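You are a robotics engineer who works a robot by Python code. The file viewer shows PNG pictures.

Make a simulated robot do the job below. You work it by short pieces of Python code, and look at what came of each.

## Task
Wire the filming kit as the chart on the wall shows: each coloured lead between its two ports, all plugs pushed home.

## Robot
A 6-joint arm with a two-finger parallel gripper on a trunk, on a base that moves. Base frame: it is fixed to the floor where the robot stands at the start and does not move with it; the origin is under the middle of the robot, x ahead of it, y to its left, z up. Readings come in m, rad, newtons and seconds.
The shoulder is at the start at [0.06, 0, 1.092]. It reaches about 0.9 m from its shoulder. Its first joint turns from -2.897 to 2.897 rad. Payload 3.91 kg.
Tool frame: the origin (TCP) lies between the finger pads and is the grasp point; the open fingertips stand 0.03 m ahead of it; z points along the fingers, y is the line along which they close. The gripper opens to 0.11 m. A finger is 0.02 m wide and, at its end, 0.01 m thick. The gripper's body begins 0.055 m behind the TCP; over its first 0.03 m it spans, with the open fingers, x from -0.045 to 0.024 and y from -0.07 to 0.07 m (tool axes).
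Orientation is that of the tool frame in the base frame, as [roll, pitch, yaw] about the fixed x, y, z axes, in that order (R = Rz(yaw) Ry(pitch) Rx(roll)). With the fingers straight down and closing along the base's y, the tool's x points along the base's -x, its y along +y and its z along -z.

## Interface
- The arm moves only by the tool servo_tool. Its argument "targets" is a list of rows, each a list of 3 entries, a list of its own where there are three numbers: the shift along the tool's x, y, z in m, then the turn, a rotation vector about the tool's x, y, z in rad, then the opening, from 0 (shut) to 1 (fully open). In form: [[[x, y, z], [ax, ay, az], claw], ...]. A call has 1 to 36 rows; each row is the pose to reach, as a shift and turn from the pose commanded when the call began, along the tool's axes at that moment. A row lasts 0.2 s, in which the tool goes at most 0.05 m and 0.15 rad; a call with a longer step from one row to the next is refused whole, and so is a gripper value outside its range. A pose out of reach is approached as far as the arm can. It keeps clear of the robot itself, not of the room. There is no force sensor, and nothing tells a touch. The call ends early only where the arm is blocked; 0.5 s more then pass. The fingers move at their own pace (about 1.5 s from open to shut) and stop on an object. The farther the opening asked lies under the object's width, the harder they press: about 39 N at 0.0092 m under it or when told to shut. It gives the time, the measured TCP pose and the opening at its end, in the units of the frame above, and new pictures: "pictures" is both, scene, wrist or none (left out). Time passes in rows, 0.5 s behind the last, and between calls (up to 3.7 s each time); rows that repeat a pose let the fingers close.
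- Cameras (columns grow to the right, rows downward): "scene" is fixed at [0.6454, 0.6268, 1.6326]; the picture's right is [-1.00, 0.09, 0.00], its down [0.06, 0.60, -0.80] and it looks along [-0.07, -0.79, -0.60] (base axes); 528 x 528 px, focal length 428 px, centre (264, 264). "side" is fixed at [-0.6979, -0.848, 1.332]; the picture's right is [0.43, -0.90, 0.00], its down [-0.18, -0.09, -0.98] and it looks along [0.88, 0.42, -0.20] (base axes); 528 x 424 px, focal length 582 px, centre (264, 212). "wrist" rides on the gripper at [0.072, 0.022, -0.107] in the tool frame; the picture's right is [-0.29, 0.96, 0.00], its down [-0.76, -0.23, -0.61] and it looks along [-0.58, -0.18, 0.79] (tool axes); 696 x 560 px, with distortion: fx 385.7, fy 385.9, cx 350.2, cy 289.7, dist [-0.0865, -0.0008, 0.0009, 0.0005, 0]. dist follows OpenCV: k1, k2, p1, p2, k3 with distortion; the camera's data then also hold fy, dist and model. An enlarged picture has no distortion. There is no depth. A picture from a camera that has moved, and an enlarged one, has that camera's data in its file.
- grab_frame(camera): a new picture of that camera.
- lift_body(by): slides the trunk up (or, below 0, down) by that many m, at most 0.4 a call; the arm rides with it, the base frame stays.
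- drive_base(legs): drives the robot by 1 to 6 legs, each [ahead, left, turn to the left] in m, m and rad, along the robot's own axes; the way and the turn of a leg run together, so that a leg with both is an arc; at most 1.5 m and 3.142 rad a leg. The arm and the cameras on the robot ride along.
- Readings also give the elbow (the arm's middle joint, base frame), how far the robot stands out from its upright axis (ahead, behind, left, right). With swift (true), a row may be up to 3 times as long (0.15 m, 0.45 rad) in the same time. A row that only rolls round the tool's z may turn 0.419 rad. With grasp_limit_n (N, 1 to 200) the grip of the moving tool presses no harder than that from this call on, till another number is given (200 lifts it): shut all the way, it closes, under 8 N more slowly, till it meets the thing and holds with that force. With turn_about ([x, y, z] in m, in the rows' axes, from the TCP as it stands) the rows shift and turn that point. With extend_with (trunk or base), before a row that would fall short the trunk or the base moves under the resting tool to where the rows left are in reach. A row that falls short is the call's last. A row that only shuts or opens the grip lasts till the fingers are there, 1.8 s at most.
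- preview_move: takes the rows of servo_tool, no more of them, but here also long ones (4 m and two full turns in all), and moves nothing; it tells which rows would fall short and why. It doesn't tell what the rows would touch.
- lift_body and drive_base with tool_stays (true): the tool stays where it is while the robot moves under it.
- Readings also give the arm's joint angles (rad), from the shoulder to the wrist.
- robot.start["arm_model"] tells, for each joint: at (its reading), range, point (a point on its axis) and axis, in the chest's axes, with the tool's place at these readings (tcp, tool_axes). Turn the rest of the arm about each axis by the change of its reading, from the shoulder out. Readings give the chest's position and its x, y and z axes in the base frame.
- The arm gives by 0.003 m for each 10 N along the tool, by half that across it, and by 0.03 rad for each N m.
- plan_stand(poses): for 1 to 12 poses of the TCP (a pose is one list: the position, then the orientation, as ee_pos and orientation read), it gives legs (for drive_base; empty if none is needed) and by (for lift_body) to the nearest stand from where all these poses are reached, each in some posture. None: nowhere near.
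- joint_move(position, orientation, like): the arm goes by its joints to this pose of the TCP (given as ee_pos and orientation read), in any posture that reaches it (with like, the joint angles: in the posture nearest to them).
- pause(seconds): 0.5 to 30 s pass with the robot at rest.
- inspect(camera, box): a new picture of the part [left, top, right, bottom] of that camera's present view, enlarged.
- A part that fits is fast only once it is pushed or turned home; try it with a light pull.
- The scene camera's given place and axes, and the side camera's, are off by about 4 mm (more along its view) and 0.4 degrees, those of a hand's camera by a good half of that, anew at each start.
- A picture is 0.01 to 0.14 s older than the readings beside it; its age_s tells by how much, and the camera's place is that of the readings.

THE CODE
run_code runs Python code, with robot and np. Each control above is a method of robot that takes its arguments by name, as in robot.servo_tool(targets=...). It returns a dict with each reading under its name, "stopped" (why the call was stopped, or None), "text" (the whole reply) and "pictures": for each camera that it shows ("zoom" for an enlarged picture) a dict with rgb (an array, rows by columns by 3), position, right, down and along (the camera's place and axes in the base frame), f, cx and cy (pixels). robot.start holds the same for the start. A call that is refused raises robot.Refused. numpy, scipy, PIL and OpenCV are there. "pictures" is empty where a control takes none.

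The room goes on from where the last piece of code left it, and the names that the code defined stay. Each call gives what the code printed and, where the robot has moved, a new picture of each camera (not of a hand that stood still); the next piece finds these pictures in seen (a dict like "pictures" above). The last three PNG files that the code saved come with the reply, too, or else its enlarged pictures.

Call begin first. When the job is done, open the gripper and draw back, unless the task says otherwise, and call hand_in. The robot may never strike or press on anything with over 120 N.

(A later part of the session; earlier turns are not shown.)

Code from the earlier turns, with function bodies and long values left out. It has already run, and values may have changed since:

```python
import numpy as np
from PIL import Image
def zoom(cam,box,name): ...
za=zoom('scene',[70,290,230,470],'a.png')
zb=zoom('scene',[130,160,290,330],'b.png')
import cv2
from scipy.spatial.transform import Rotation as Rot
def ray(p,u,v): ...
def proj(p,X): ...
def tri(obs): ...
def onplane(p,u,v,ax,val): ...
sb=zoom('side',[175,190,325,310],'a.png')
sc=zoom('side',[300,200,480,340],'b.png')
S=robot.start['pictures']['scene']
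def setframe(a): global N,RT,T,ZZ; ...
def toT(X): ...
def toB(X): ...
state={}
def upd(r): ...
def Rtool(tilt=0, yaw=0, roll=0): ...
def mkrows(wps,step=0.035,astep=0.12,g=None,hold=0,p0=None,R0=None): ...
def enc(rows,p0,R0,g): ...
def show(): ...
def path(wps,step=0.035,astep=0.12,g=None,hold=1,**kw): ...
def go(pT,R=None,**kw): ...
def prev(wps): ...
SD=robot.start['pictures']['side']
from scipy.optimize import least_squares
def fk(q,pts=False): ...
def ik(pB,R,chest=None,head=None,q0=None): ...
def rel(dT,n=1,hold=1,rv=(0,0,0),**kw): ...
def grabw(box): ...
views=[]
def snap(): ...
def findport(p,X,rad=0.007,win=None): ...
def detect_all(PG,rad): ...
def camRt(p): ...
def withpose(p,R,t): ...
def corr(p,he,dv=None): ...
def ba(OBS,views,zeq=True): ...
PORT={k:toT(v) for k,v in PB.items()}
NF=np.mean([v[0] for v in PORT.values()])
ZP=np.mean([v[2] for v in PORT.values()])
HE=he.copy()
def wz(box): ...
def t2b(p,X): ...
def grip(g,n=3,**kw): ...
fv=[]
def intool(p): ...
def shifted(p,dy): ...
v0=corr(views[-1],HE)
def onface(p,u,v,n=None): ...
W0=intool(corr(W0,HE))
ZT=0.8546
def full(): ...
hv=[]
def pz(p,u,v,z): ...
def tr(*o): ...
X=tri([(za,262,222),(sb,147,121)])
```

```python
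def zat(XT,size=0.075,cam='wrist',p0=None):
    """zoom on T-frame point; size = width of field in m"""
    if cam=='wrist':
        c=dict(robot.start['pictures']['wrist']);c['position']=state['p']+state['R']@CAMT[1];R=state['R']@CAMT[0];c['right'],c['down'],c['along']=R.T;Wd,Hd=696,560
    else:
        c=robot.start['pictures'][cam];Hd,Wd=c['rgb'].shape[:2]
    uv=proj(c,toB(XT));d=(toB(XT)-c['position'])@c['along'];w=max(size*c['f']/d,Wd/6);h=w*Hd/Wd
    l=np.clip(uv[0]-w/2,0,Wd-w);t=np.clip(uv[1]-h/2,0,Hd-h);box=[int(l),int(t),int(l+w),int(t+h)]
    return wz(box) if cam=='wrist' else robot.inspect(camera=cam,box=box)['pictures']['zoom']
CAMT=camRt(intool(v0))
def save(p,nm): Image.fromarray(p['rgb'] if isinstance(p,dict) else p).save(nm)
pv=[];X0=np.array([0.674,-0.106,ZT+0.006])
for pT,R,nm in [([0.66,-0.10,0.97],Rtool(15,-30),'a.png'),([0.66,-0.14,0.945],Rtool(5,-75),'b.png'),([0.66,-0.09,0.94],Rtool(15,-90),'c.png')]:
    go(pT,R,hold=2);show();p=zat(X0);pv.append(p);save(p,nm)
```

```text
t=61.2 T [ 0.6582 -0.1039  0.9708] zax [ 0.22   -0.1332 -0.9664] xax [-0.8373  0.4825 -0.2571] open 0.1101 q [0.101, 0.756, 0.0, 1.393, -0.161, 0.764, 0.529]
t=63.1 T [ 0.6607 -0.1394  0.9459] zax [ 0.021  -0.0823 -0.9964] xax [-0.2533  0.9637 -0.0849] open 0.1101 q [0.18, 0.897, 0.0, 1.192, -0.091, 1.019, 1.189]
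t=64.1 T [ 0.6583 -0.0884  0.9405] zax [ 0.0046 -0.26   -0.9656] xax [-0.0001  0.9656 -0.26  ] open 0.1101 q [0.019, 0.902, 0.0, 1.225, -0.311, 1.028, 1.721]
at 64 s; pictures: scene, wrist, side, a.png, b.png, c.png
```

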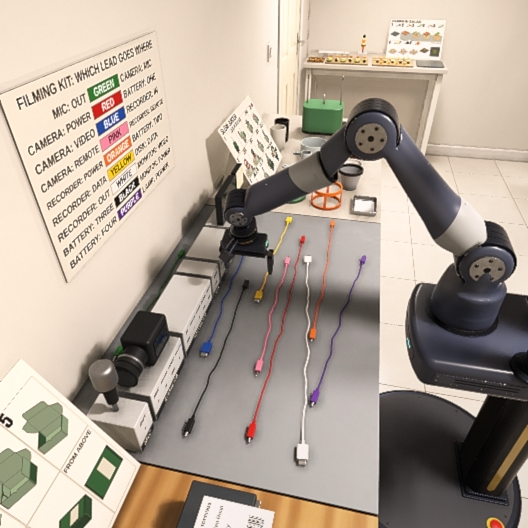

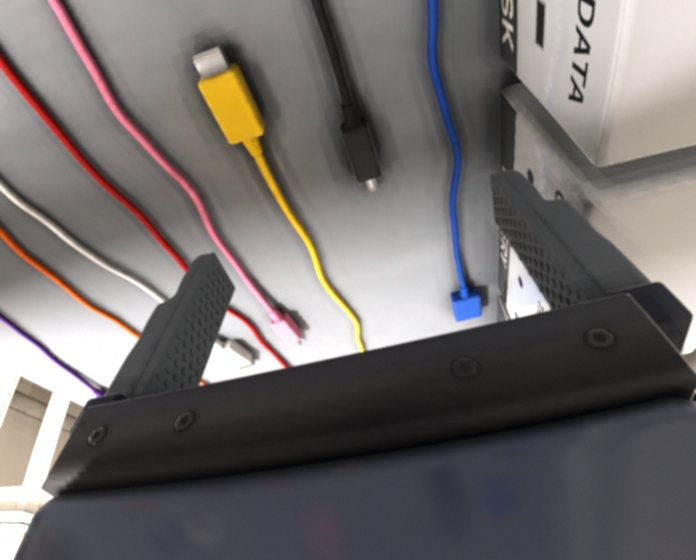

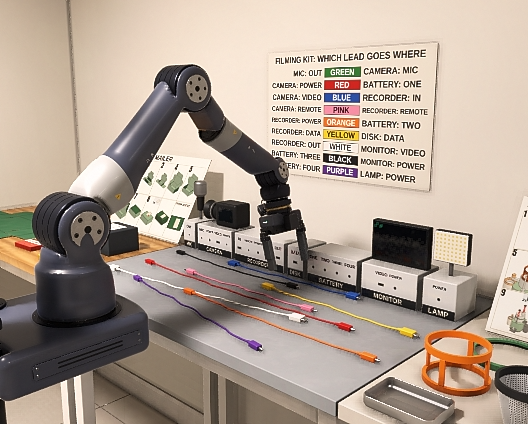

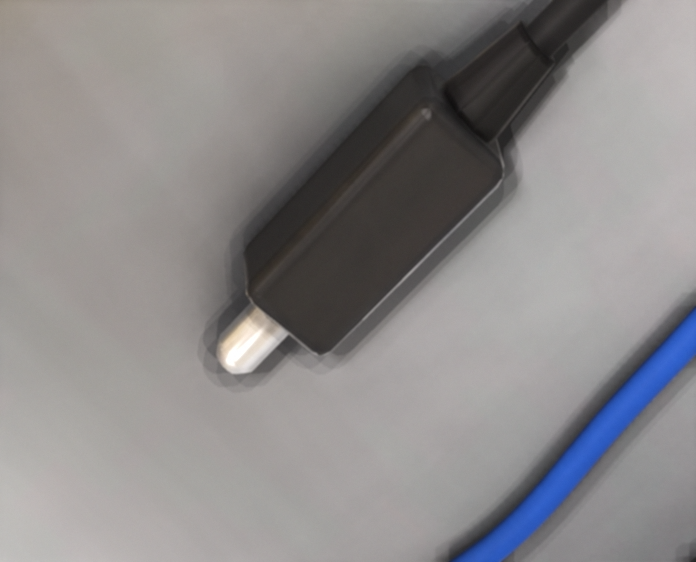

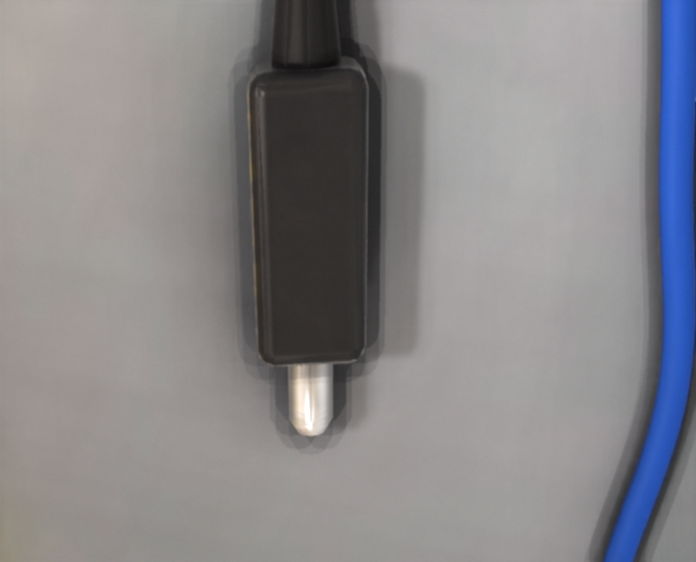

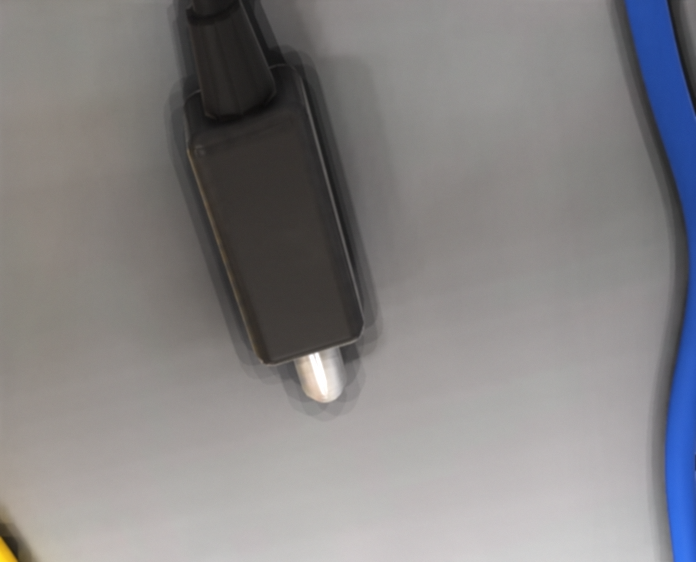

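```python
from scipy.spatial import ConvexHull
def fib(n):
    i=np.arange(n)+.5;z=1-2*i/n;a=np.pi*(1+5**.5)*i;return np.stack([np.sqrt(1-z*z)*np.cos(a),np.sqrt(1-z*z)*np.sin(a),z],1)
SPH=fib(120)
def body_pts(D):
    r=D.get('r',0.0015)
    c=np.array([[a,s,u] for a in (-D['L']+r,-r) for s in (-D['W']/2+r,D['W']/2-r) for u in (-D['H']/2+r,D['H']/2-r)])
    return (c[:,None]+r*SPH[None]).reshape(-1,3)
def pin_pts(D):
    if 'rp' in D:
        a=np.linspace(0,2*np.pi,32,endpoint=False);r=D['rp'];lp=D['lp'];c=D.get('ch',r)
        return np.vstack([np.stack([np.full(32,x),rr*np.cos(a),rr*np.sin(a)],1) for x,rr in [(0,r),(lp-c,r),(lp,r*D.get('tf',0.45))]])
    w,h,lp,c=D['pw']/2,D['ph']/2,D['lp'],D.get('ch',0.002);k=D.get('cw',0.001)
    return np.array([[x,s*ww,u*hh] for x,ww,hh in [(0,w,h),(lp-c,w,h),(lp,w-k,h-k)] for s in (-1,1) for u in (-1,1)])
def Rplug(yaw,pitch=0,roll=0): # degrees in T frame; pitch>0: tip up
    return Rot.from_euler('ZYX',[yaw,-pitch,roll],degrees=True).as_matrix()
def hull(p,pts,o,R):
    uv=proj(p,(o+pts@R.T)@RT.T);h=ConvexHull(uv);return uv[h.vertices],h.equations
def sdist(eq,q): return (np.asarray(q,float)@eq[:,:2].T+eq[:,2]).max(1)
def overlay(p,D,o,R,nm=None,pts=None,im=None):
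    im=p['rgb'].copy() if im is None else im
    for P_,col in [(body_pts(D),(0,255,255)),(pin_pts(D),(255,0,255))]:
        v,_=hull(p,P_,o,R);cv2.polylines(im,[np.round(v*16).astype(np.int32)],True,col,1,cv2.LINE_AA,4)
    if pts is not None:
        for u,v in pts: cv2.circle(im,(int(round(u)),int(round(v))),2,(0,255,0),-1)
    if nm: save(im,nm)
    return im
def fitdims(vs,bp,pp,D0,o0,yaw0,free,sig=1.5):
    def un(x):
        D=dict(D0);D.update({k:x[4+i] for i,k in enumerate(free)});return D,x[:3],Rplug(np.degrees(x[3])),x[4+len(free):].reshape(-1,6)
    def f(x):
        D,o,R,dv=un(x);r=[]
        for p,b,q,d in zip(vs,bp,pp,dv):
            c=corr(p,np.zeros(6),d)
            if len(b): r+=list(sdist(hull(c,body_pts(D),o,R)[1],b)/sig)
            if len(q): r+=list(sdist(hull(c,pin_pts(D),o,R)[1],q)/sig)
        return np.r_[r,(dv[:,:3]/0.0006).ravel(),(dv[:,3:]/0.001).ravel(),(o[2]-D['H']/2-ZT)/0.001]
    x0=np.r_[o0,np.radians(yaw0),[D0[k] for k in free],np.zeros(6*len(vs))]
    s=least_squares(f,x0,x_scale=1e-3,loss='soft_l1',diff_step=None)
    D,o,R,dv=un(s.x);sd=np.sqrt(np.diag(np.linalg.inv(s.jac.T@s.jac)))
    print('o',o,'yaw',np.degrees(s.x[3]),{k:(round(D[k]*1e3,2),round(sd[4+i]*1e3,2)) for i,k in enumerate(free)},'rms',np.sqrt(np.mean(s.fun**2)))
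    return D,o,np.degrees(s.x[3]),[corr(p,np.zeros(6),d) for p,d in zip(vs,dv)]
bp=[[(400,78),(330,155),(255,240),(246,275),(300,343),(340,341),(420,265),(495,190),(502,160)],
 [(248,90),(252,200),(258,345),(369,90),(367,200),(366,340),(275,364),(350,363),(264,68),(352,66)],
 [(188,150),(220,255),(255,355),(300,85),(333,200),(363,320),(275,364),(350,343),(195,92),(283,65)]]
pp=[[(222,367),(235,322),(275,350)],[(289,375),(289,405),(334,375),(333,405),(311,436)],[(297,368),(344,365),(326,402)]]
D,o,yw,cs=fitdims(pv,bp,pp,dict(L=.03,W=.012,H=.012,rp=.00275,lp=.011),[0.674,-0.121,ZT+.006],-90,['L','W','H','rp','lp'])
ims=[overlay(c,D,o,Rplug(yw))[30:470,150:560] for c in cs];save(np.hstack(ims),'a.png')
```

```text
o [ 0.6708 -0.1113  0.8591] yaw -89.82436942520474 {'L': (np.float64(28.92), np.float64(0.29)), 'W': (np.float64(12.68), np.float64(0.14)), 'H': (np.float64(10.72), np.float64(0.39)), 'rp': (np.float64(2.71), np.float64(0.07)), 'lp': (np.float64(9.55), np.float64(0.2))} rms 0.8052423807977716
at 64 s; pictures: a.png
```

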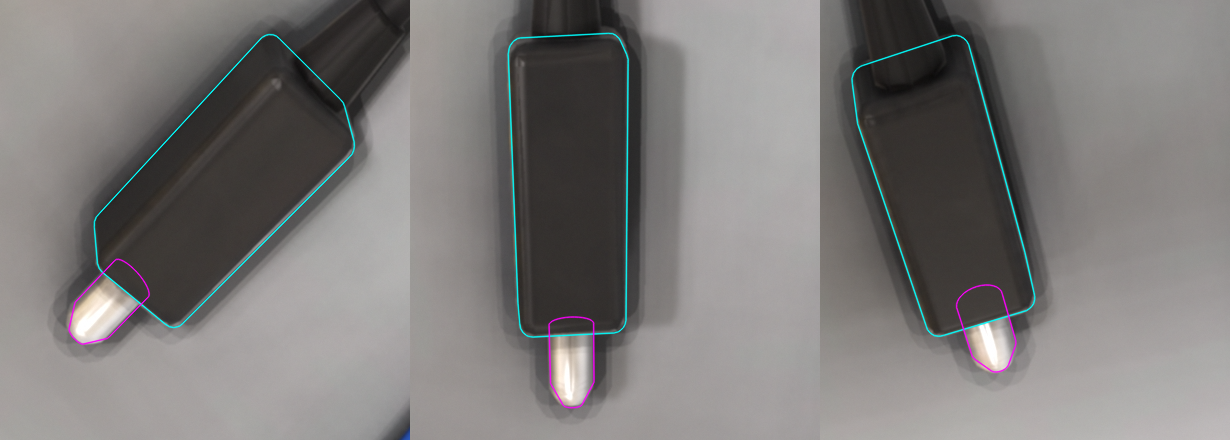

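```python
ZT=0.854
DIM={'barrel':dict(L=.029,W=.0127,H=.011,rp=.00275,lp=.0095,ch=0.0025,tf=0.55)}
WB={'boxes':([.7389,-.50,.85],[.839,.43,.942]),'cam':([.758,.205,.94],[.83,.375,1.01]),'mic':([.765,.372,.94],[.815,.428,1.075]),'mon':([.778,-.41,.94],[.802,-.25,1.048]),'lamp':([.772,-.505,.94],[.802,-.418,1.055]),'wall':([.942,-2,0],[2,2,3]),'signL':([.70,.45,.8],[1,.9,1.15]),'signR':([.70,-1,.8],[1,-.53,1.15])}
def grid(x,y,z,s=0.006):
    a=[np.linspace(l,h,max(2,int((h-l)/s)+1)) for l,h in (x,y,z)];return np.stack(np.meshgrid(*a,indexing='ij'),-1).reshape(-1,3)
_a=np.linspace(0,2*np.pi,24,endpoint=False)
FIX={'housing':grid((-.045,.024),(-.054,.054),(-.125,-.060),0.008),'camera':np.array([.08,.022,-.118])+0.03*SPH,
     'wrist':np.vstack([np.stack([.047*np.cos(_a),.047*np.sin(_a),np.full(24,z)],1) for z in np.arange(-.26,-.12,.02)])}
def clearance(pT,R,o):
    Rl=RT.T@R;parts=dict(FIX)
    f=np.vstack([grid((-.01,.01),(o/2,o/2+.01),(.012,.03)),grid((-.011,.011),(o/2,o/2+.016),(-.055,.012)),grid((-.02,.02),(o/2-.01,o/2+.016),(-.07,-.055))])
    parts['fingers']=np.vstack([f,f*[1,-1,1]]);out=[]
    for k,P_ in parts.items():
        X=np.asarray(pT)+P_@Rl.T
        for w,(lo,hi) in WB.items():
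            d=np.maximum(np.array(lo)-X,X-np.array(hi));dd=np.where((d<0).all(1),d.max(1),np.linalg.norm(np.maximum(d,0),axis=1))
            out.append((round(float(dd.min()),4),k,w))
        out.append((round(float(X[:,2].min()-ZT),4),k,'table'))
    return sorted(out)[:3]
def sgo(wpsT,minc=0.003,**kw):
    """checked path; wpsT: list of (pT,R)"""
    wps=[(toB(p),R) for p,R in wpsT];o=max(state['open'],kw.get('g',state['g'])*0.11)
    for p,R in mkrows(wps,0.015,0.08):
        for c in clearance(toT(p),R,o):
            if c[0]<(minc if c[2]!='table' else -0.0015): raise RuntimeError(('too near',c,toT(p)))
    return path(wps,**kw)
TIPZ=0.029
def grasp_pose(o,yaw,tilt=15,back=0.015,clr=0.001,dyaw=0):
    R=Rtool(tilt,yaw+dyaw);a=Rplug(yaw)[:,0]
    tip=np.array(o)-a*back;tip[2]=ZT+clr+0.01*np.sin(np.radians(tilt))
    return tip-toT(R[:,2])*TIPZ,R
plug=dict(D=DIM['barrel'],o=o.copy(),yaw=yw)
gp,gR=grasp_pose(o,yw);print(gp,clearance(gp,gR,0.03))
grip(0.03/0.11)
sgo([(gp+[0,0,0.02],gR)],hold=2);show()
p=zat(o+[0,0.012,0],0.08);overlay(p,plug['D'],o,Rplug(yw),'a.png');
```

```text
[ 0.6707 -0.0888  0.8856] [(0.0, 'fingers', 'table'), (0.0143, 'housing', 'boxes'), (0.0302, 'camera', 'boxes')]
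t=66.8 T [ 0.672  -0.0903  0.9048] zax [ 0.0051 -0.2619 -0.9651] xax [ 0.0019  0.9651 -0.2619] open 0.0306 q [0.019, 0.988, 0.0, 1.178, -0.318, 0.99, 1.735]
at 67 s; pictures: scene, wrist, side, a.png
```

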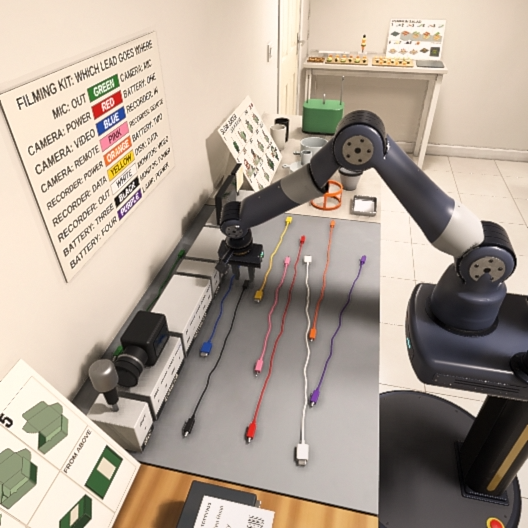

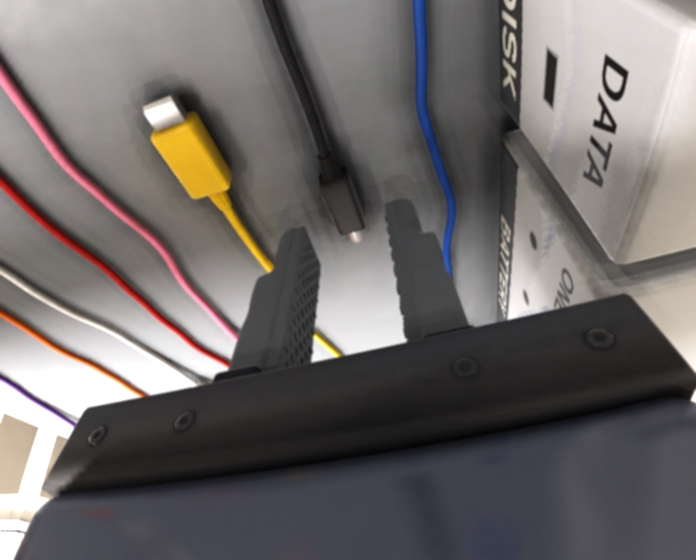

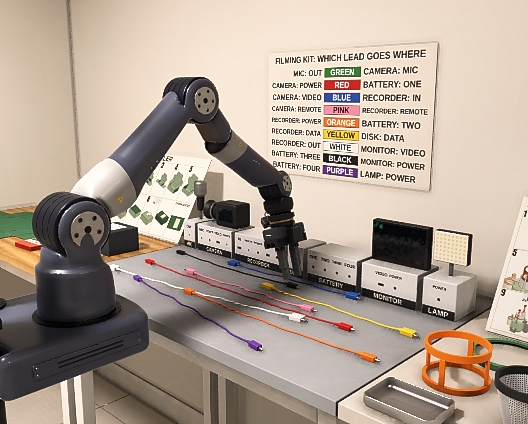

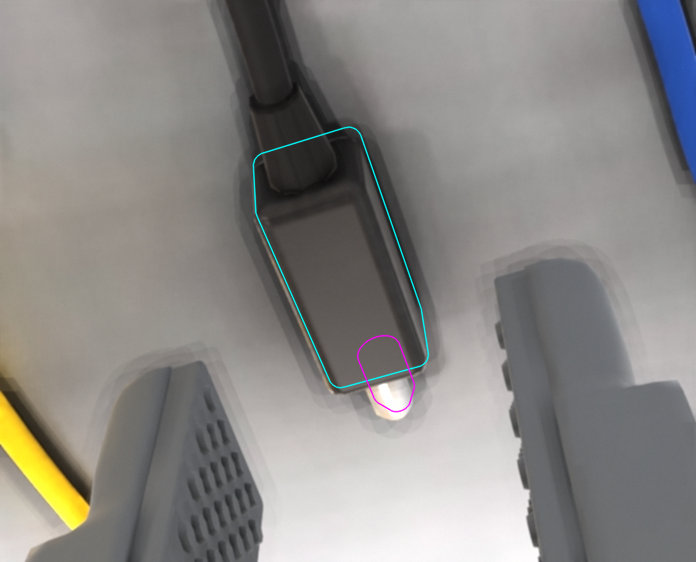

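```python
sgo([(gp+[0,0,0.0005],gR)],step=0.01,hold=2);show()
pA=zat(o+[0,0.008,0],0.06);overlay(pA,plug['D'],o,Rplug(yw),'a.png')
r=grip(0.0,4);show()
pB=zat(o+[0,0.008,0],0.06);overlay(pB,plug['D'],o,Rplug(yw),'b.png')
zat_s=zat(o,0.1,'scene');save(zat_s,'c.png')
```

```text
t=67.8 T [ 0.6714 -0.0887  0.8862] zax [-0.0053 -0.2542 -0.9671] xax [-0.0088  0.9671 -0.2542] open 0.0306 q [0.017, 1.025, 0.0, 1.171, -0.316, 0.97, 1.735]
t=69.1 T [ 0.6714 -0.0875  0.8857] zax [-0.0053 -0.2562 -0.9666] xax [-0.0088  0.9666 -0.2561] open 0.0118 q [0.017, 1.028, 0.0, 1.169, -0.316, 0.97, 1.735]
at 69 s; pictures: scene, wrist, side, a.png, b.png, c.png
```

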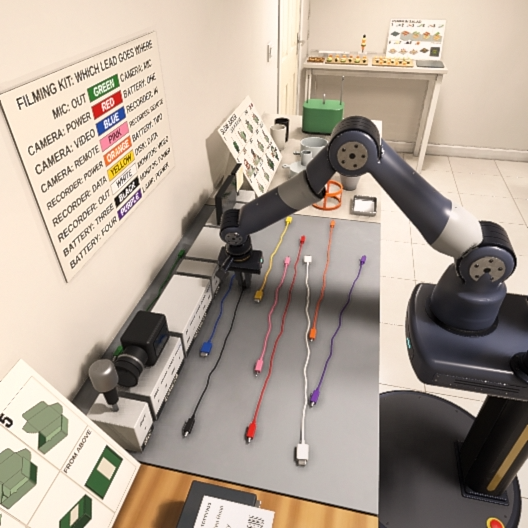

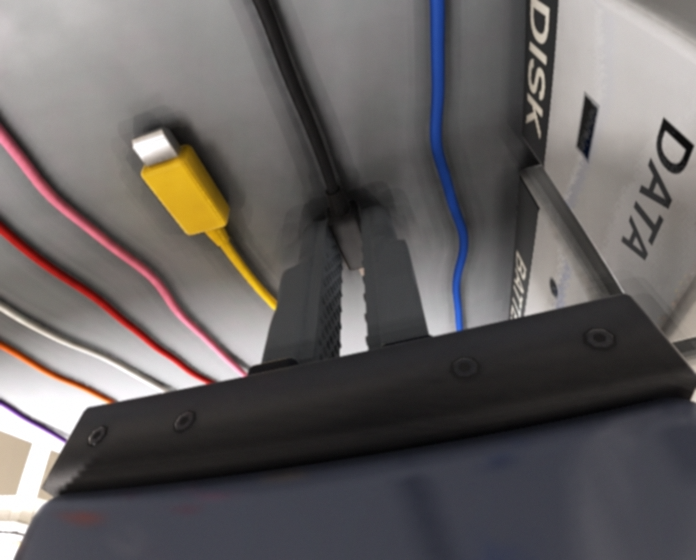

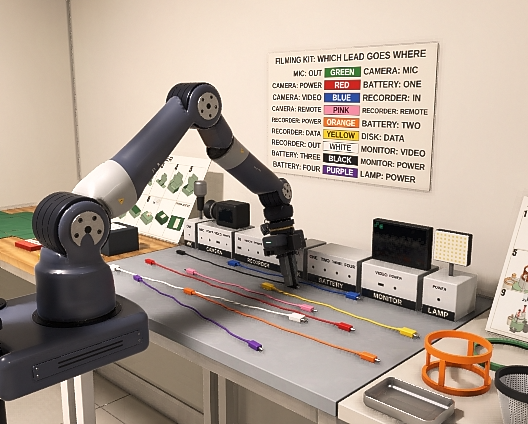

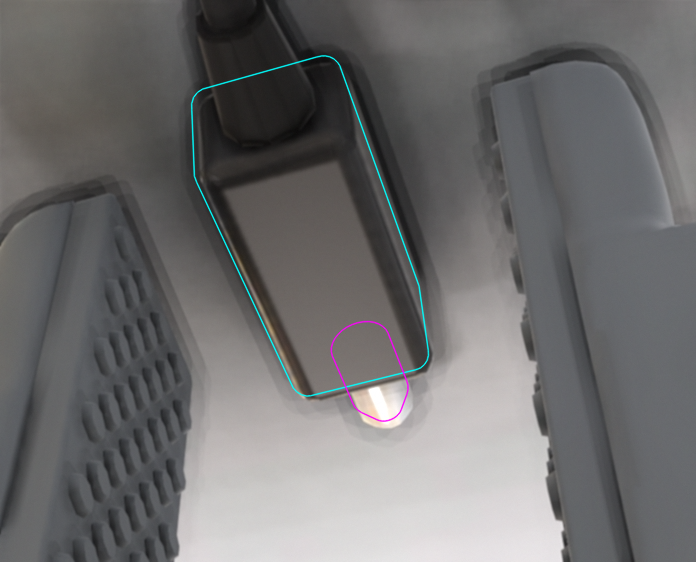

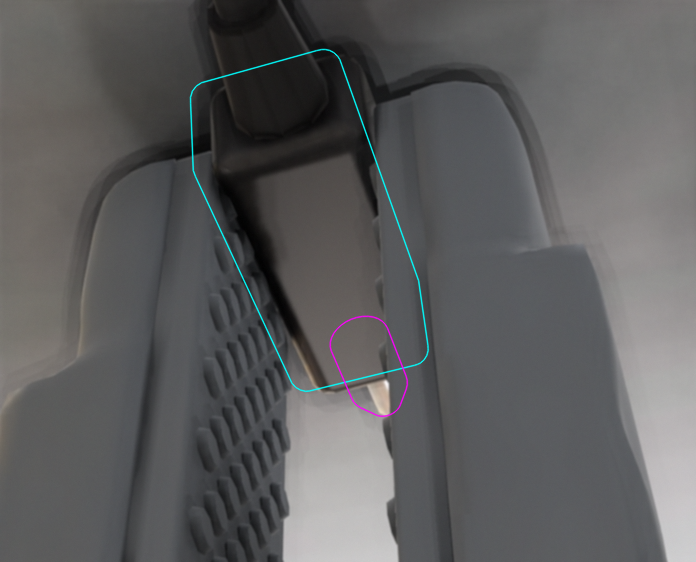

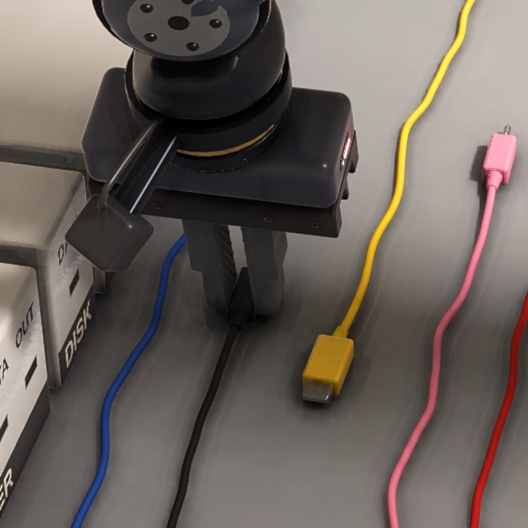

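```python
def hand2T(h,tp,tR):
    return toT(tp+tR@h['o']),RT.T@tR@h['R']
def fithand(p,D,bpts,ppts,h0,sg=(0.003,0.002,0.003,1,1,1),zworld=None,sig=1.5):
    """pose of plug in the tool frame. sg: prior sigma along plug a,s,u (m) and about a,s,u (deg)"""
    def un(x): return dict(o=h0['o']+h0['R']@x[:3],R=h0['R']@Rot.from_rotvec(x[3:]).as_matrix())
    sgm=np.r_[sg[:3],np.radians(sg[3:])]
    def f(x):
        o_,R_=hand2T(un(x),p['tp'],p['tR']);r=[]
        if len(bpts): r+=list(sdist(hull(p,body_pts(D),o_,R_)[1],bpts)/sig)
        if len(ppts): r+=list(sdist(hull(p,pin_pts(D),o_,R_)[1],ppts)/sig)
        r=np.array(r);r=np.sign(r)*np.sqrt(2*(np.sqrt(1+r*r)-1))
        if zworld is not None: r=np.r_[r,((o_+R_@[-D['L']/2,0,0])[2]-zworld)/0.0004]
        return np.r_[r,x/sgm]
    s=least_squares(f,np.zeros(6),x_scale=1e-3);h=un(s.x);h['D']=D;h['dx']=s.x
    return h
def T2hand(o,R,tp,tR): return dict(o=tR.T@(toB(o)-tp),R=tR.T@RT@R)
def hinfo(h):
    a=h['R'][:,0];print('hand o',h['o']*1e3,'tilt %.2f yaw %.2f roll %.2f'%(np.degrees(np.arctan2(a[2],-a[0])),np.degrees(np.arcsin(a[1])),np.degrees(np.arcsin(h['R'][1,2]))))
def hover(p,h,nm=None,pts=None):
    o_,R_=hand2T(h,p['tp'],p['tR']);return overlay(p,h['D'],o_,R_,nm,pts)
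h0=T2hand(o,Rplug(yw),pA['tp'],pA['tR'])
hA=fithand(pA,plug['D'],[(191,120),(193,170),(245,290),(290,385),(320,398),(415,372),(352,95),(390,195),(428,330),(205,92),(320,58)],[(355,410),(383,429),(411,405)],h0,(.003,.003,.003,.3,.3,2),ZT+.0055);hinfo(hA)
hB=fithand(pB,plug['D'],[(211,130),(212,160),(300,360),(315,383),(340,390),(375,380),(368,80),(225,88),(335,55)],[(371,400),(385,417)],hA,(.001,.003,.0005,1,.5,1));hinfo(hB)
save(np.hstack([hover(pA,hA)[:,150:500],hover(pB,hB)[:,150:500]]),'a.png')
H=hB
def tool_for(h,oT,Rp=np.eye(3)):
    R=RT@Rp@h['R'].T;return np.asarray(oT)-toT(R@h['o']),R
def pre(port,gap,h=None): 
    h=h or H;return tool_for(h,PORT[port]-[h['D']['lp']+gap,0,0])
pp_,pR=pre('mon_pow',0.012);print(pp_,clearance(*pre('mon_pow',-.0095),0.03))
c=toT(state['p'])
sgo([(c+[-0.005,0,0.04],state['R']),([0.655,-0.22,0.93],Rtool(15,-70)),([0.66,-0.33,0.925],Rtool(15,-20)),(pp_,pR)],step=0.02,astep=0.1,hold=2);show()
```

```text
hand o [-14.8565  -0.3765  30.9553] tilt 14.48 yaw 0.10 roll -0.47
hand o [-16.7371   1.1754  31.3753] tilt 14.73 yaw 0.22 roll -0.71
[ 0.6932 -0.3522  0.9206] [(0.0068, 'fingers', 'boxes'), (0.0318, 'housing', 'lamp'), (0.0348, 'fingers', 'table')]
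t=74.2 T [ 0.6919 -0.3538  0.9198] zax [ 0.2571 -0.007  -0.9664] xax [-0.9664  0.0017 -0.2571] open 0.0118 q [0.564, 1.114, 0.0, 0.866, 0.161, 0.942, -0.634]
at 74 s; pictures: scene, wrist, side, a.png
```

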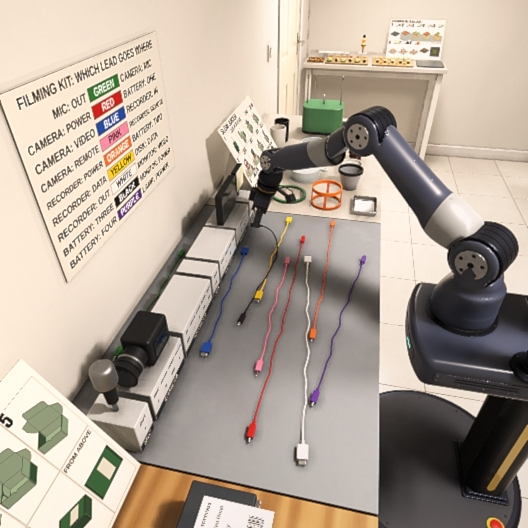

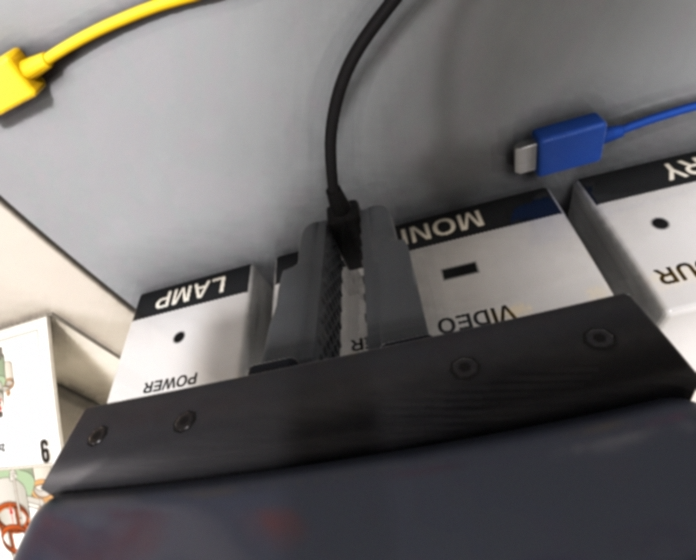

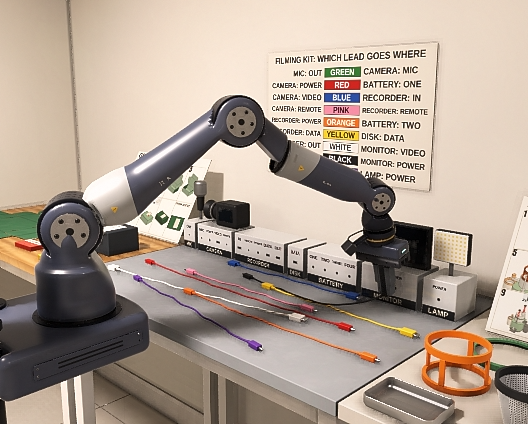

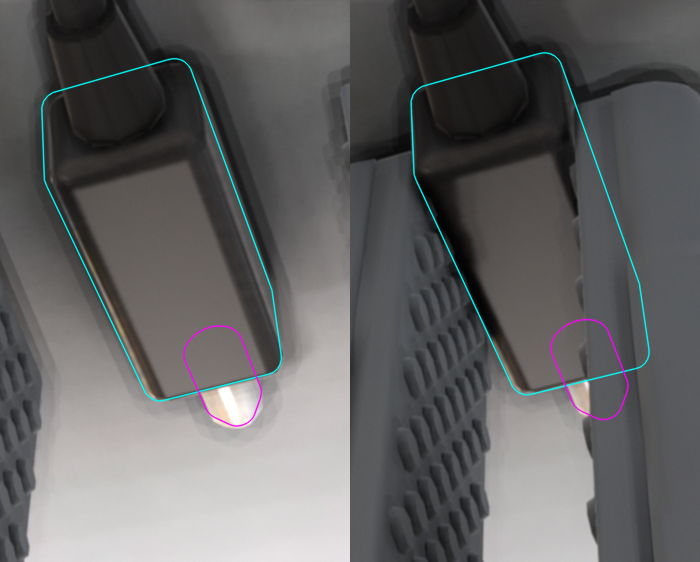

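```python
ms=[camRt(intool(v)) for v in views]
print(np.array([m[1] for m in ms])*1e3)
MN=(Rot.from_matrix([m[0] for m in ms]).mean().as_matrix(),np.median([m[1] for m in ms],0))
print(intool(pA)['position'],intool(pB)['position'])
r=robot.inspect(camera='wrist',box=[0,0,696,560]);print(r.keys(),r['text'])
def fixtool(p):
    R,t=camRt(p);p['tR']=R@MN[0].T;p['tp']=t-p['tR']@MN[1];return p
def wz(box):
    p=fixtool(grabw(box));state['p']=p['tp'].copy();state['R']=p['tR'].copy();return corr(p,HE)
old=state['p'].copy();p=wz([0,0,696,560]);print(toT(p['tp']-old));save(p,'a.png')
```

```text
[[  71.6639   22.6251 -104.6109]
 [  72.1804   19.4266 -107.4648]
 [  71.7827   21.2373 -105.8274]
 [  71.5704   21.6699 -106.4807]
 [  71.4455   21.2506 -106.8059]
 [  71.6282   22.7419 -106.6918]
 [  71.0386   21.9123 -106.4073]
 [  72.2252   22.0124 -107.607 ]
 [  70.0178   20.6859 -106.5932]
 [  71.6409   21.1191 -105.7296]
 [  70.5315   21.0764 -106.5918]
 [  71.0129   23.1351 -106.8027]
 [  71.3229   21.8026 -106.2727]
 [  70.381    20.9133 -106.1385]
 [  70.6089   20.8788 -105.0331]
 [  70.2764   22.3643 -106.8066]
 [  70.3105   22.6424 -107.2806]
 [  71.8375   22.0057 -106.7551]]
[ 0.0724  0.0224 -0.1082] [ 0.0711  0.0221 -0.1074]
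dict_keys(['stopped', 'text', '0.81 times; it has an f, cx and cy of its own', 'pictures']) 0.81 times; it has an f, cx and cy of its own
[0.0014 0.0001 0.0019]
at 74 s; pictures: a.png
```

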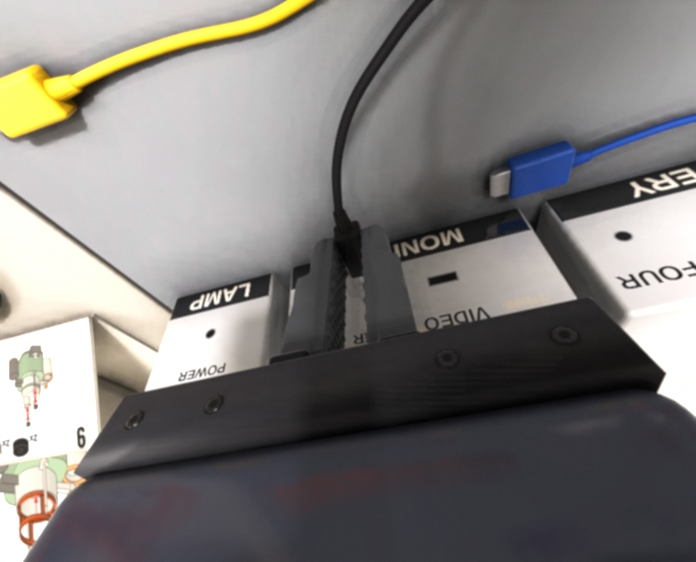

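```python
MNC=(MN[0]@Rot.from_rotvec(HE[3:]).as_matrix(),MN[1]+MN[0]@HE[:3])
def retool(p):
    R,t=camRt(p);p['tR']=R@MNC[0].T;p['tp']=t-p['tR']@MNC[1];return p
retool(pA);retool(pB)
h0=T2hand(o,Rplug(yw),pA['tp'],pA['tR'])
hA=fithand(pA,plug['D'],[(191,120),(193,170),(245,290),(290,385),(320,398),(415,372),(352,95),(390,195),(428,330),(205,92),(320,58)],[(355,410),(383,429),(411,405)],h0,(.003,.003,.003,.3,.3,2),ZT+.0055);hinfo(hA)
hB=fithand(pB,plug['D'],[(211,130),(212,160),(300,360),(315,383),(340,390),(375,380),(368,80),(225,88),(335,55)],[(371,400),(385,417)],hA,(.001,.003,.0005,1,.5,1));hinfo(hB)
H=hB;USED=set()
def locate(verbose=True,rad=0.004,box=(60,120,690,420),skip=()):
    p=wz(box);obs=[]
    for k,X in PORT.items():
        if k in USED or k in skip or np.linalg.norm(toB(X)-p['tp'])>0.2: continue
        b=findport(p,X,rad)
        if b: obs.append((k,b[0],b[1]))
    def f(x):
        c=corr(p,np.zeros(6),x)
        r=np.ravel([(proj(c,toB(PORT[k]))-[u,v])/0.25 for k,u,v in obs])
        return np.r_[r,x[:3]/0.0006,x[3:]/0.001]
    s=least_squares(f,np.zeros(6),x_scale=1e-3,loss='soft_l1',f_scale=2)
    c=retool(corr(p,np.zeros(6),s.x));c['dv']=s.x;c['obs']=obs
    if verbose: print('ports',[k for k,_,_ in obs],'res',np.abs(s.fun[:-6]).max().round(1) if obs else None,'dv',toT(s.x[:3])*1e3)
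    state['p']=c['tp'].copy();state['R']=c['tR'].copy();state['loc']=c
    return c
def relocate(p,c):
    R,t=camRt(c);return retool(withpose(p,R,t))
def status(port,h=None,**kw):
    h=h or H;c=locate(**kw);o_,R_=hand2T(h,c['tp'],c['tR']);tip=o_+R_[:,0]*h['D']['lp']
    e=tip-PORT[port];yaw,mp,roll=Rot.from_matrix(R_).as_euler('ZYX',degrees=True)
    print('tip-port (n,t,z) mm',(e*1e3).round(2),'yaw %.2f pitch %.2f roll %.2f'%(yaw,-mp,roll),'open',state['open'])
    return e,R_
HBOX=[285,175,425,310]
def handpic(nm,port=None,h=None):
    p=relocate(wz(HBOX),state['loc']);state['p']=p['tp'].copy();state['R']=p['tR'].copy();im=hover(p,h or H)
    if port:
        u,v=proj(p,toB(PORT[port]));cv2.drawMarker(im,(int(round(u)),int(round(v))),(255,255,0),cv2.MARKER_CROSS,14,1)
    if nm: save(im,nm)
    p['im']=im;return p
e,_=status('mon_pow');pC=handpic('a.png','mon_pow')
save(zat(PORT['mon_pow']+[-.015,0,0],0.1,'side'),'b.png');save(zat(PORT['mon_pow']+[-.015,0,0],0.1,'scene'),'c.png')
```

```text
hand o [-15.9803  -1.5155  32.6356] tilt 14.64 yaw 0.18 roll -0.39
hand o [-17.1535   0.1547  32.8029] tilt 14.73 yaw 0.26 roll -0.56
ports ['b4', 'mon_vid', 'lamp'] res 0.3 dv [-0.8826  0.1595 -1.2814]
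tip-port (n,t,z) mm [-11.93  -2.28  -1.33] yaw 0.05 pitch 0.27 roll 0.11 open 0.0118
at 74 s; pictures: a.png, b.png, c.png
```

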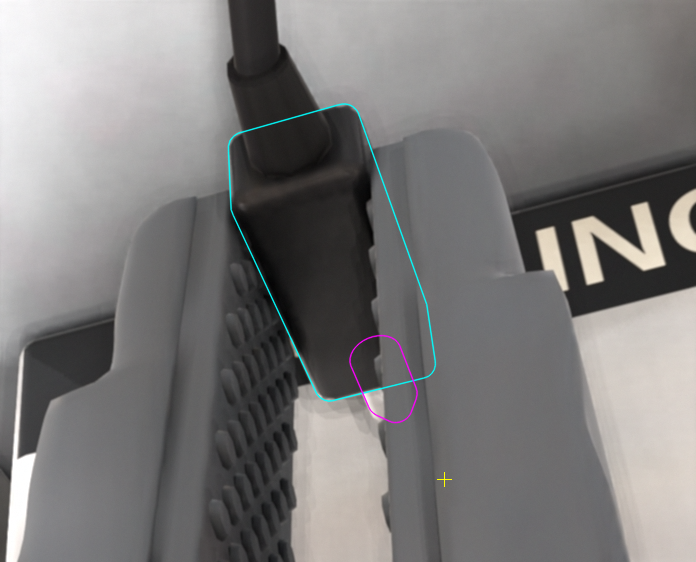

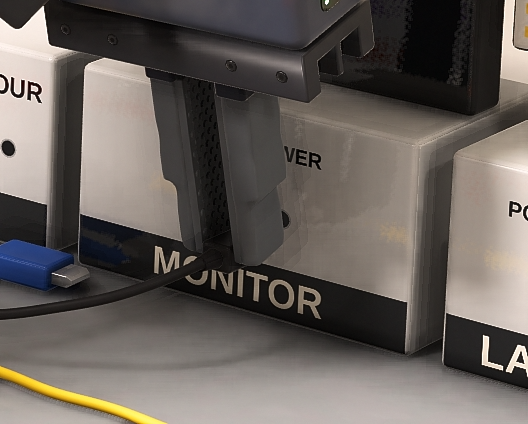

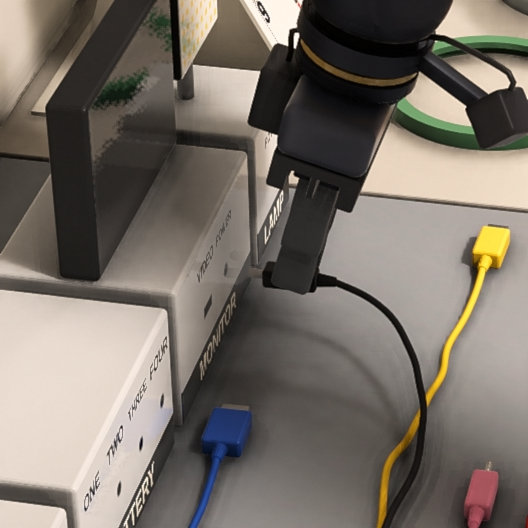

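```python
FC={}
def fcorr(p,x):
    R,t=camRt(p);return withpose(p,R@Rot.from_rotvec(x[3:]).as_matrix(),t+x[:3])
fobs={}
for cam in ['scene','side']:
    obs=[];x=np.zeros(6)
    pics=[zat([NF,t_,ZP],0.2,cam) for t_ in (0.36,0.24,0.1,-0.02,-0.17,-0.33,-0.44)]
    fobs[cam]=pics
    if cam=='scene': init=[(za,'mic_out',251,405),(za,'cam_pow',311,279),(za,'rec_in',377,145),(zb,'disk',283,388),(zb,'lamp',396,157)]
    else: init=[(sb,'mic_out',50,158),(sb,'rec_in',226,204),(sb,'disk',422,255),(sc,'lamp',407,298)]
    def solve(obs,sg):
        s=least_squares(lambda x:np.r_[np.ravel([(proj(fcorr(p,x),toB(PORT[k]))-[u,v])/sg for p,k,u,v in obs]),x[:3]/0.005,x[3:]/0.007],np.zeros(6),x_scale=1e-3,loss='soft_l1');return s.x,s.fun[:-6]*sg
    x,res=solve(init,1.0)
    for p in pics:
        c=fcorr(p,x)
        for k,X in PORT.items():
            if k=='mon_pow': continue
            b=findport(c,X,0.002,0.012)
            if b: obs.append((p,k,b[0],b[1]))
    x,res=solve(obs,0.3);FC[cam]=x;print(cam,len(obs),sorted(set(k for _,k,_,_ in obs)),x,'rms',res.std().round(2))
def fz(XT,cam='scene',size=0.1):
    return fcorr(zat(XT,size,cam),FC[cam])
def fcheck(port,cam='scene',h=None,half=0.03,k=4):
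    h=h or H;X=PORT[port]+[-.012,0,0];p=fz(X,cam);uv=proj(p,toB(X));s=p['f']/((toB(X)-p['position'])@p['along']);w=int(half*s)
    x0,y0=max(0,int(uv[0])-w),max(0,int(uv[1])-w);c=p['rgb'][y0:y0+2*w,x0:x0+2*w];k=420/(2*w)
    q=dict(p);q['rgb']=cv2.resize(c,None,fx=k,fy=k,interpolation=cv2.INTER_CUBIC);q['f']=p['f']*k;q['cx']=(p['cx']-x0+.5)*k-.5;q['cy']=(p['cy']-y0+.5)*k-.5
    q['rgb']=(255*(q['rgb']/255.)**0.7).astype(np.uint8)
    o_,R_=hand2T(h,state['p'],state['R']);im=overlay(q,h['D'],o_,R_)
    u,v=proj(q,toB(PORT[port]));cv2.drawMarker(im,(int(round(u)),int(round(v))),(255,255,0),cv2.MARKER_CROSS,10,1)
    return np.hstack([q['rgb'],im])
zA=np.mean([0.8862,0.8857,pA['tp'][2],pB['tp'][2]]);print(pA['tp'][2],pB['tp'][2],zA)
hA=fithand(pA,plug['D'],[(191,120),(193,170),(245,290),(290,385),(320,398),(415,372),(352,95),(390,195),(428,330),(205,92),(320,58)],[(355,410),(383,429),(411,405)],h0,(.003,.003,.003,.3,.3,2),ZT+.0055+pA['tp'][2]-zA);hinfo(hA)
H=fithand(pB,plug['D'],[(211,130),(212,160),(300,360),(315,383),(340,390),(375,380),(368,80),(225,88),(335,55)],[(371,400),(385,417)],hA,(.001,.003,.0003,1,.5,1));hinfo(H)
e,_=status('mon_pow')
save(fcheck('mon_pow'),'a.png')
```

```text
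scene 8 ['cam_mic', 'cam_pow', 'cam_rem', 'cam_vid', 'mic_out'] [-0.     -0.0014  0.0027 -0.0002  0.0045  0.0096] rms 0.08
side 32 ['b1', 'b2', 'b3', 'b4', 'cam_mic', 'cam_pow', 'cam_rem', 'cam_vid', 'disk', 'lamp', 'mic_out', 'rec_dat', 'rec_in', 'rec_out', 'rec_pow', 'rec_rem'] [ 0.0027  0.0015  0.0003  0.0028  0.0026 -0.0001] rms 0.07
0.887464670042681 0.8863565088705342 0.8864302947283038
hand o [-15.5591  -1.3802  31.8055] tilt 14.76 yaw 0.07 roll -0.39
hand o [-16.7699   0.2806  32.1299] tilt 14.95 yaw 0.20 roll -0.61
ports ['b4', 'mon_vid', 'lamp'] res 0.3 dv [-0.8823  0.1648 -1.2811]
tip-port (n,t,z) mm [-12.47  -2.15  -0.82] yaw -0.01 pitch 0.05 roll 0.16 open 0.0118
at 74 s; pictures: a.png
```

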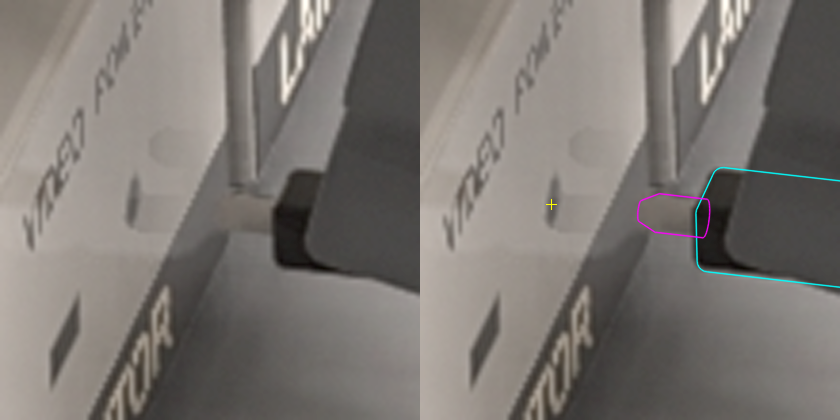

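```python
def mv(dT,rvT=(0,0,0),step=0.004,hold=1,**kw):
    n=max(1,int(np.ceil(np.linalg.norm(dT)/step)));R=state['R'].copy()
    return rel(dT,n,hold,rv=R.T@toB(rvT),**kw)
def align(port,gap,tol=0.0003,it=5,h=None,**kw):
    h=h or H
    for i in range(it):
        e,R_=status(port,h,verbose=(i==0),**kw);d=-(e+[gap,0,0]);rv=-Rot.from_matrix(R_).as_rotvec()
        if np.abs(d[1:]).max()<tol and abs(d[0])<0.001 and np.linalg.norm(rv)<0.012: return e
        if np.linalg.norm(rv)<0.008: rv*=0
        o_,_=hand2T(h,state['p'],state['R']);lever=o_+R_[:,0]*h['D']['lp']-toT(state['p'])
        mv(d-np.cross(rv,lever),rv)
    return status(port,h,**kw)[0]
align('mon_pow',0.003)
mv([0.006,0,0],step=0.002);e,_=status('mon_pow')
pC=handpic('a.png','mon_pow');save(fcheck('mon_pow'),'b.png')
```

```text
ports ['b4', 'mon_vid', 'lamp'] res 0.3 dv [-0.8758  0.174  -1.2905]
tip-port (n,t,z) mm [-12.47  -2.14  -0.83] yaw -0.01 pitch 0.05 roll 0.16 open 0.0118
tip-port (n,t,z) mm [-2.4  -0.32 -0.53] yaw -0.06 pitch 0.07 roll 0.17 open 0.0118
tip-port (n,t,z) mm [-2.88  0.65  0.33] yaw -0.13 pitch -0.12 roll 0.16 open 0.0118
tip-port (n,t,z) mm [-3.88 -0.11  0.22] yaw -0.07 pitch -0.06 roll 0.19 open 0.0118
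ports ['b4', 'mon_vid', 'lamp'] res 0.3 dv [-0.0608 -0.3962 -0.2554]
tip-port (n,t,z) mm [0.96 0.47 0.94] yaw -0.01 pitch -0.04 roll 0.27 open 0.0118
at 77 s; pictures: scene, wrist, side, a.png, b.png
```

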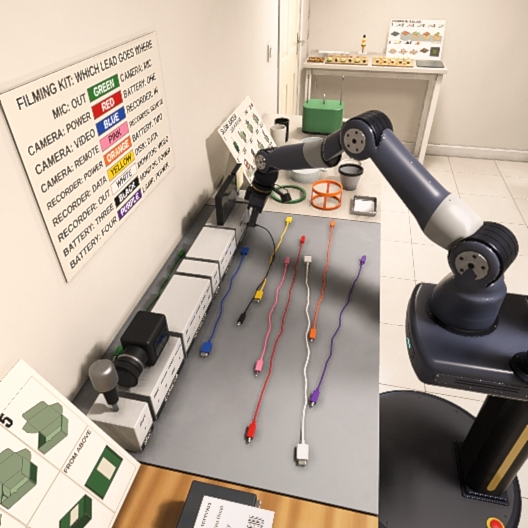

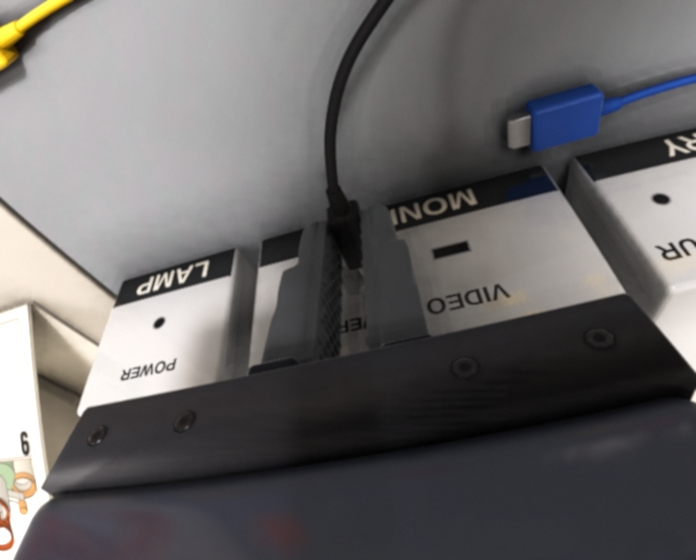

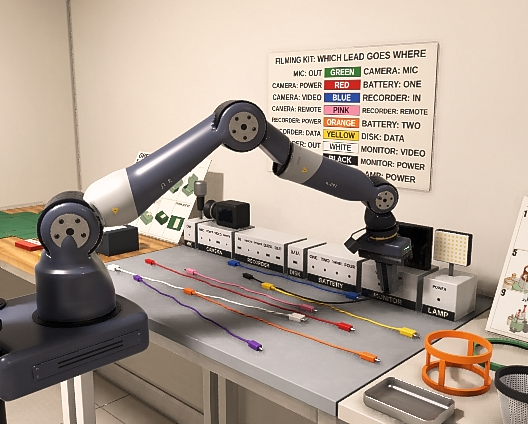

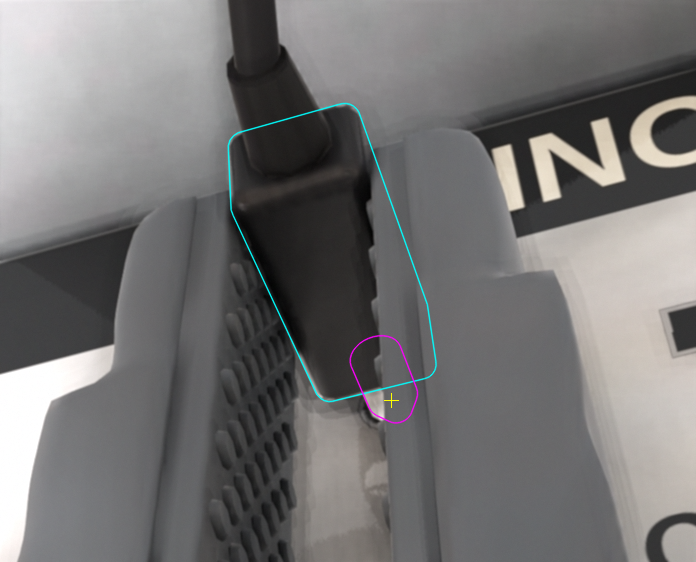

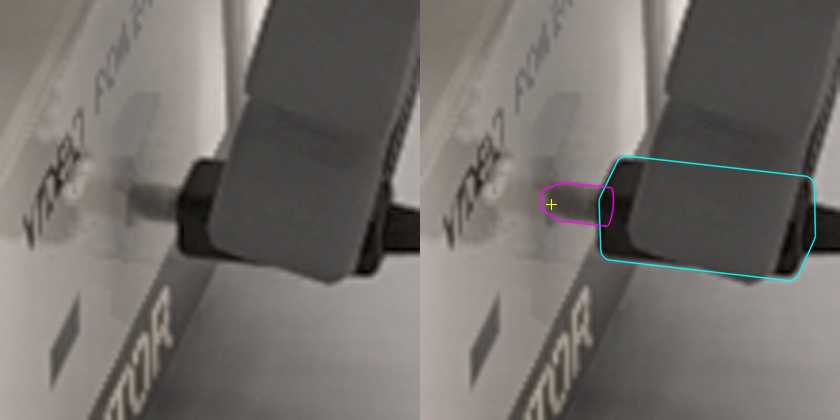

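```python
mv([0.002,-0.0003,-0.0008],step=0.002);e,_=status('mon_pow')
mv([0.003,0,0],step=0.002);e,_=status('mon_pow')
mv([0.003,0,0],step=0.002);e,_=status('mon_pow')
pC=handpic('a.png','mon_pow');save(fcheck('mon_pow'),'b.png')
```

```text
ports ['b4', 'mon_vid', 'lamp'] res 0.6 dv [-0.443  -1.3129 -0.0939]
tip-port (n,t,z) mm [1.81 0.34 0.94] yaw 0.13 pitch -0.18 roll 0.37 open 0.0118
ports ['b4', 'mon_vid', 'lamp'] res 0.4 dv [-0.5347 -0.9482  0.4014]
tip-port (n,t,z) mm [3.54 0.43 0.96] yaw 0.03 pitch -0.28 roll 0.31 open 0.0118
ports ['b4', 'mon_vid', 'lamp'] res 0.5 dv [-1.0729 -0.0598 -0.2767]
tip-port (n,t,z) mm [6.84 0.33 0.96] yaw 0.18 pitch -0.35 roll 0.45 open 0.0118
at 80 s; pictures: scene, wrist, side, a.png, b.png
```

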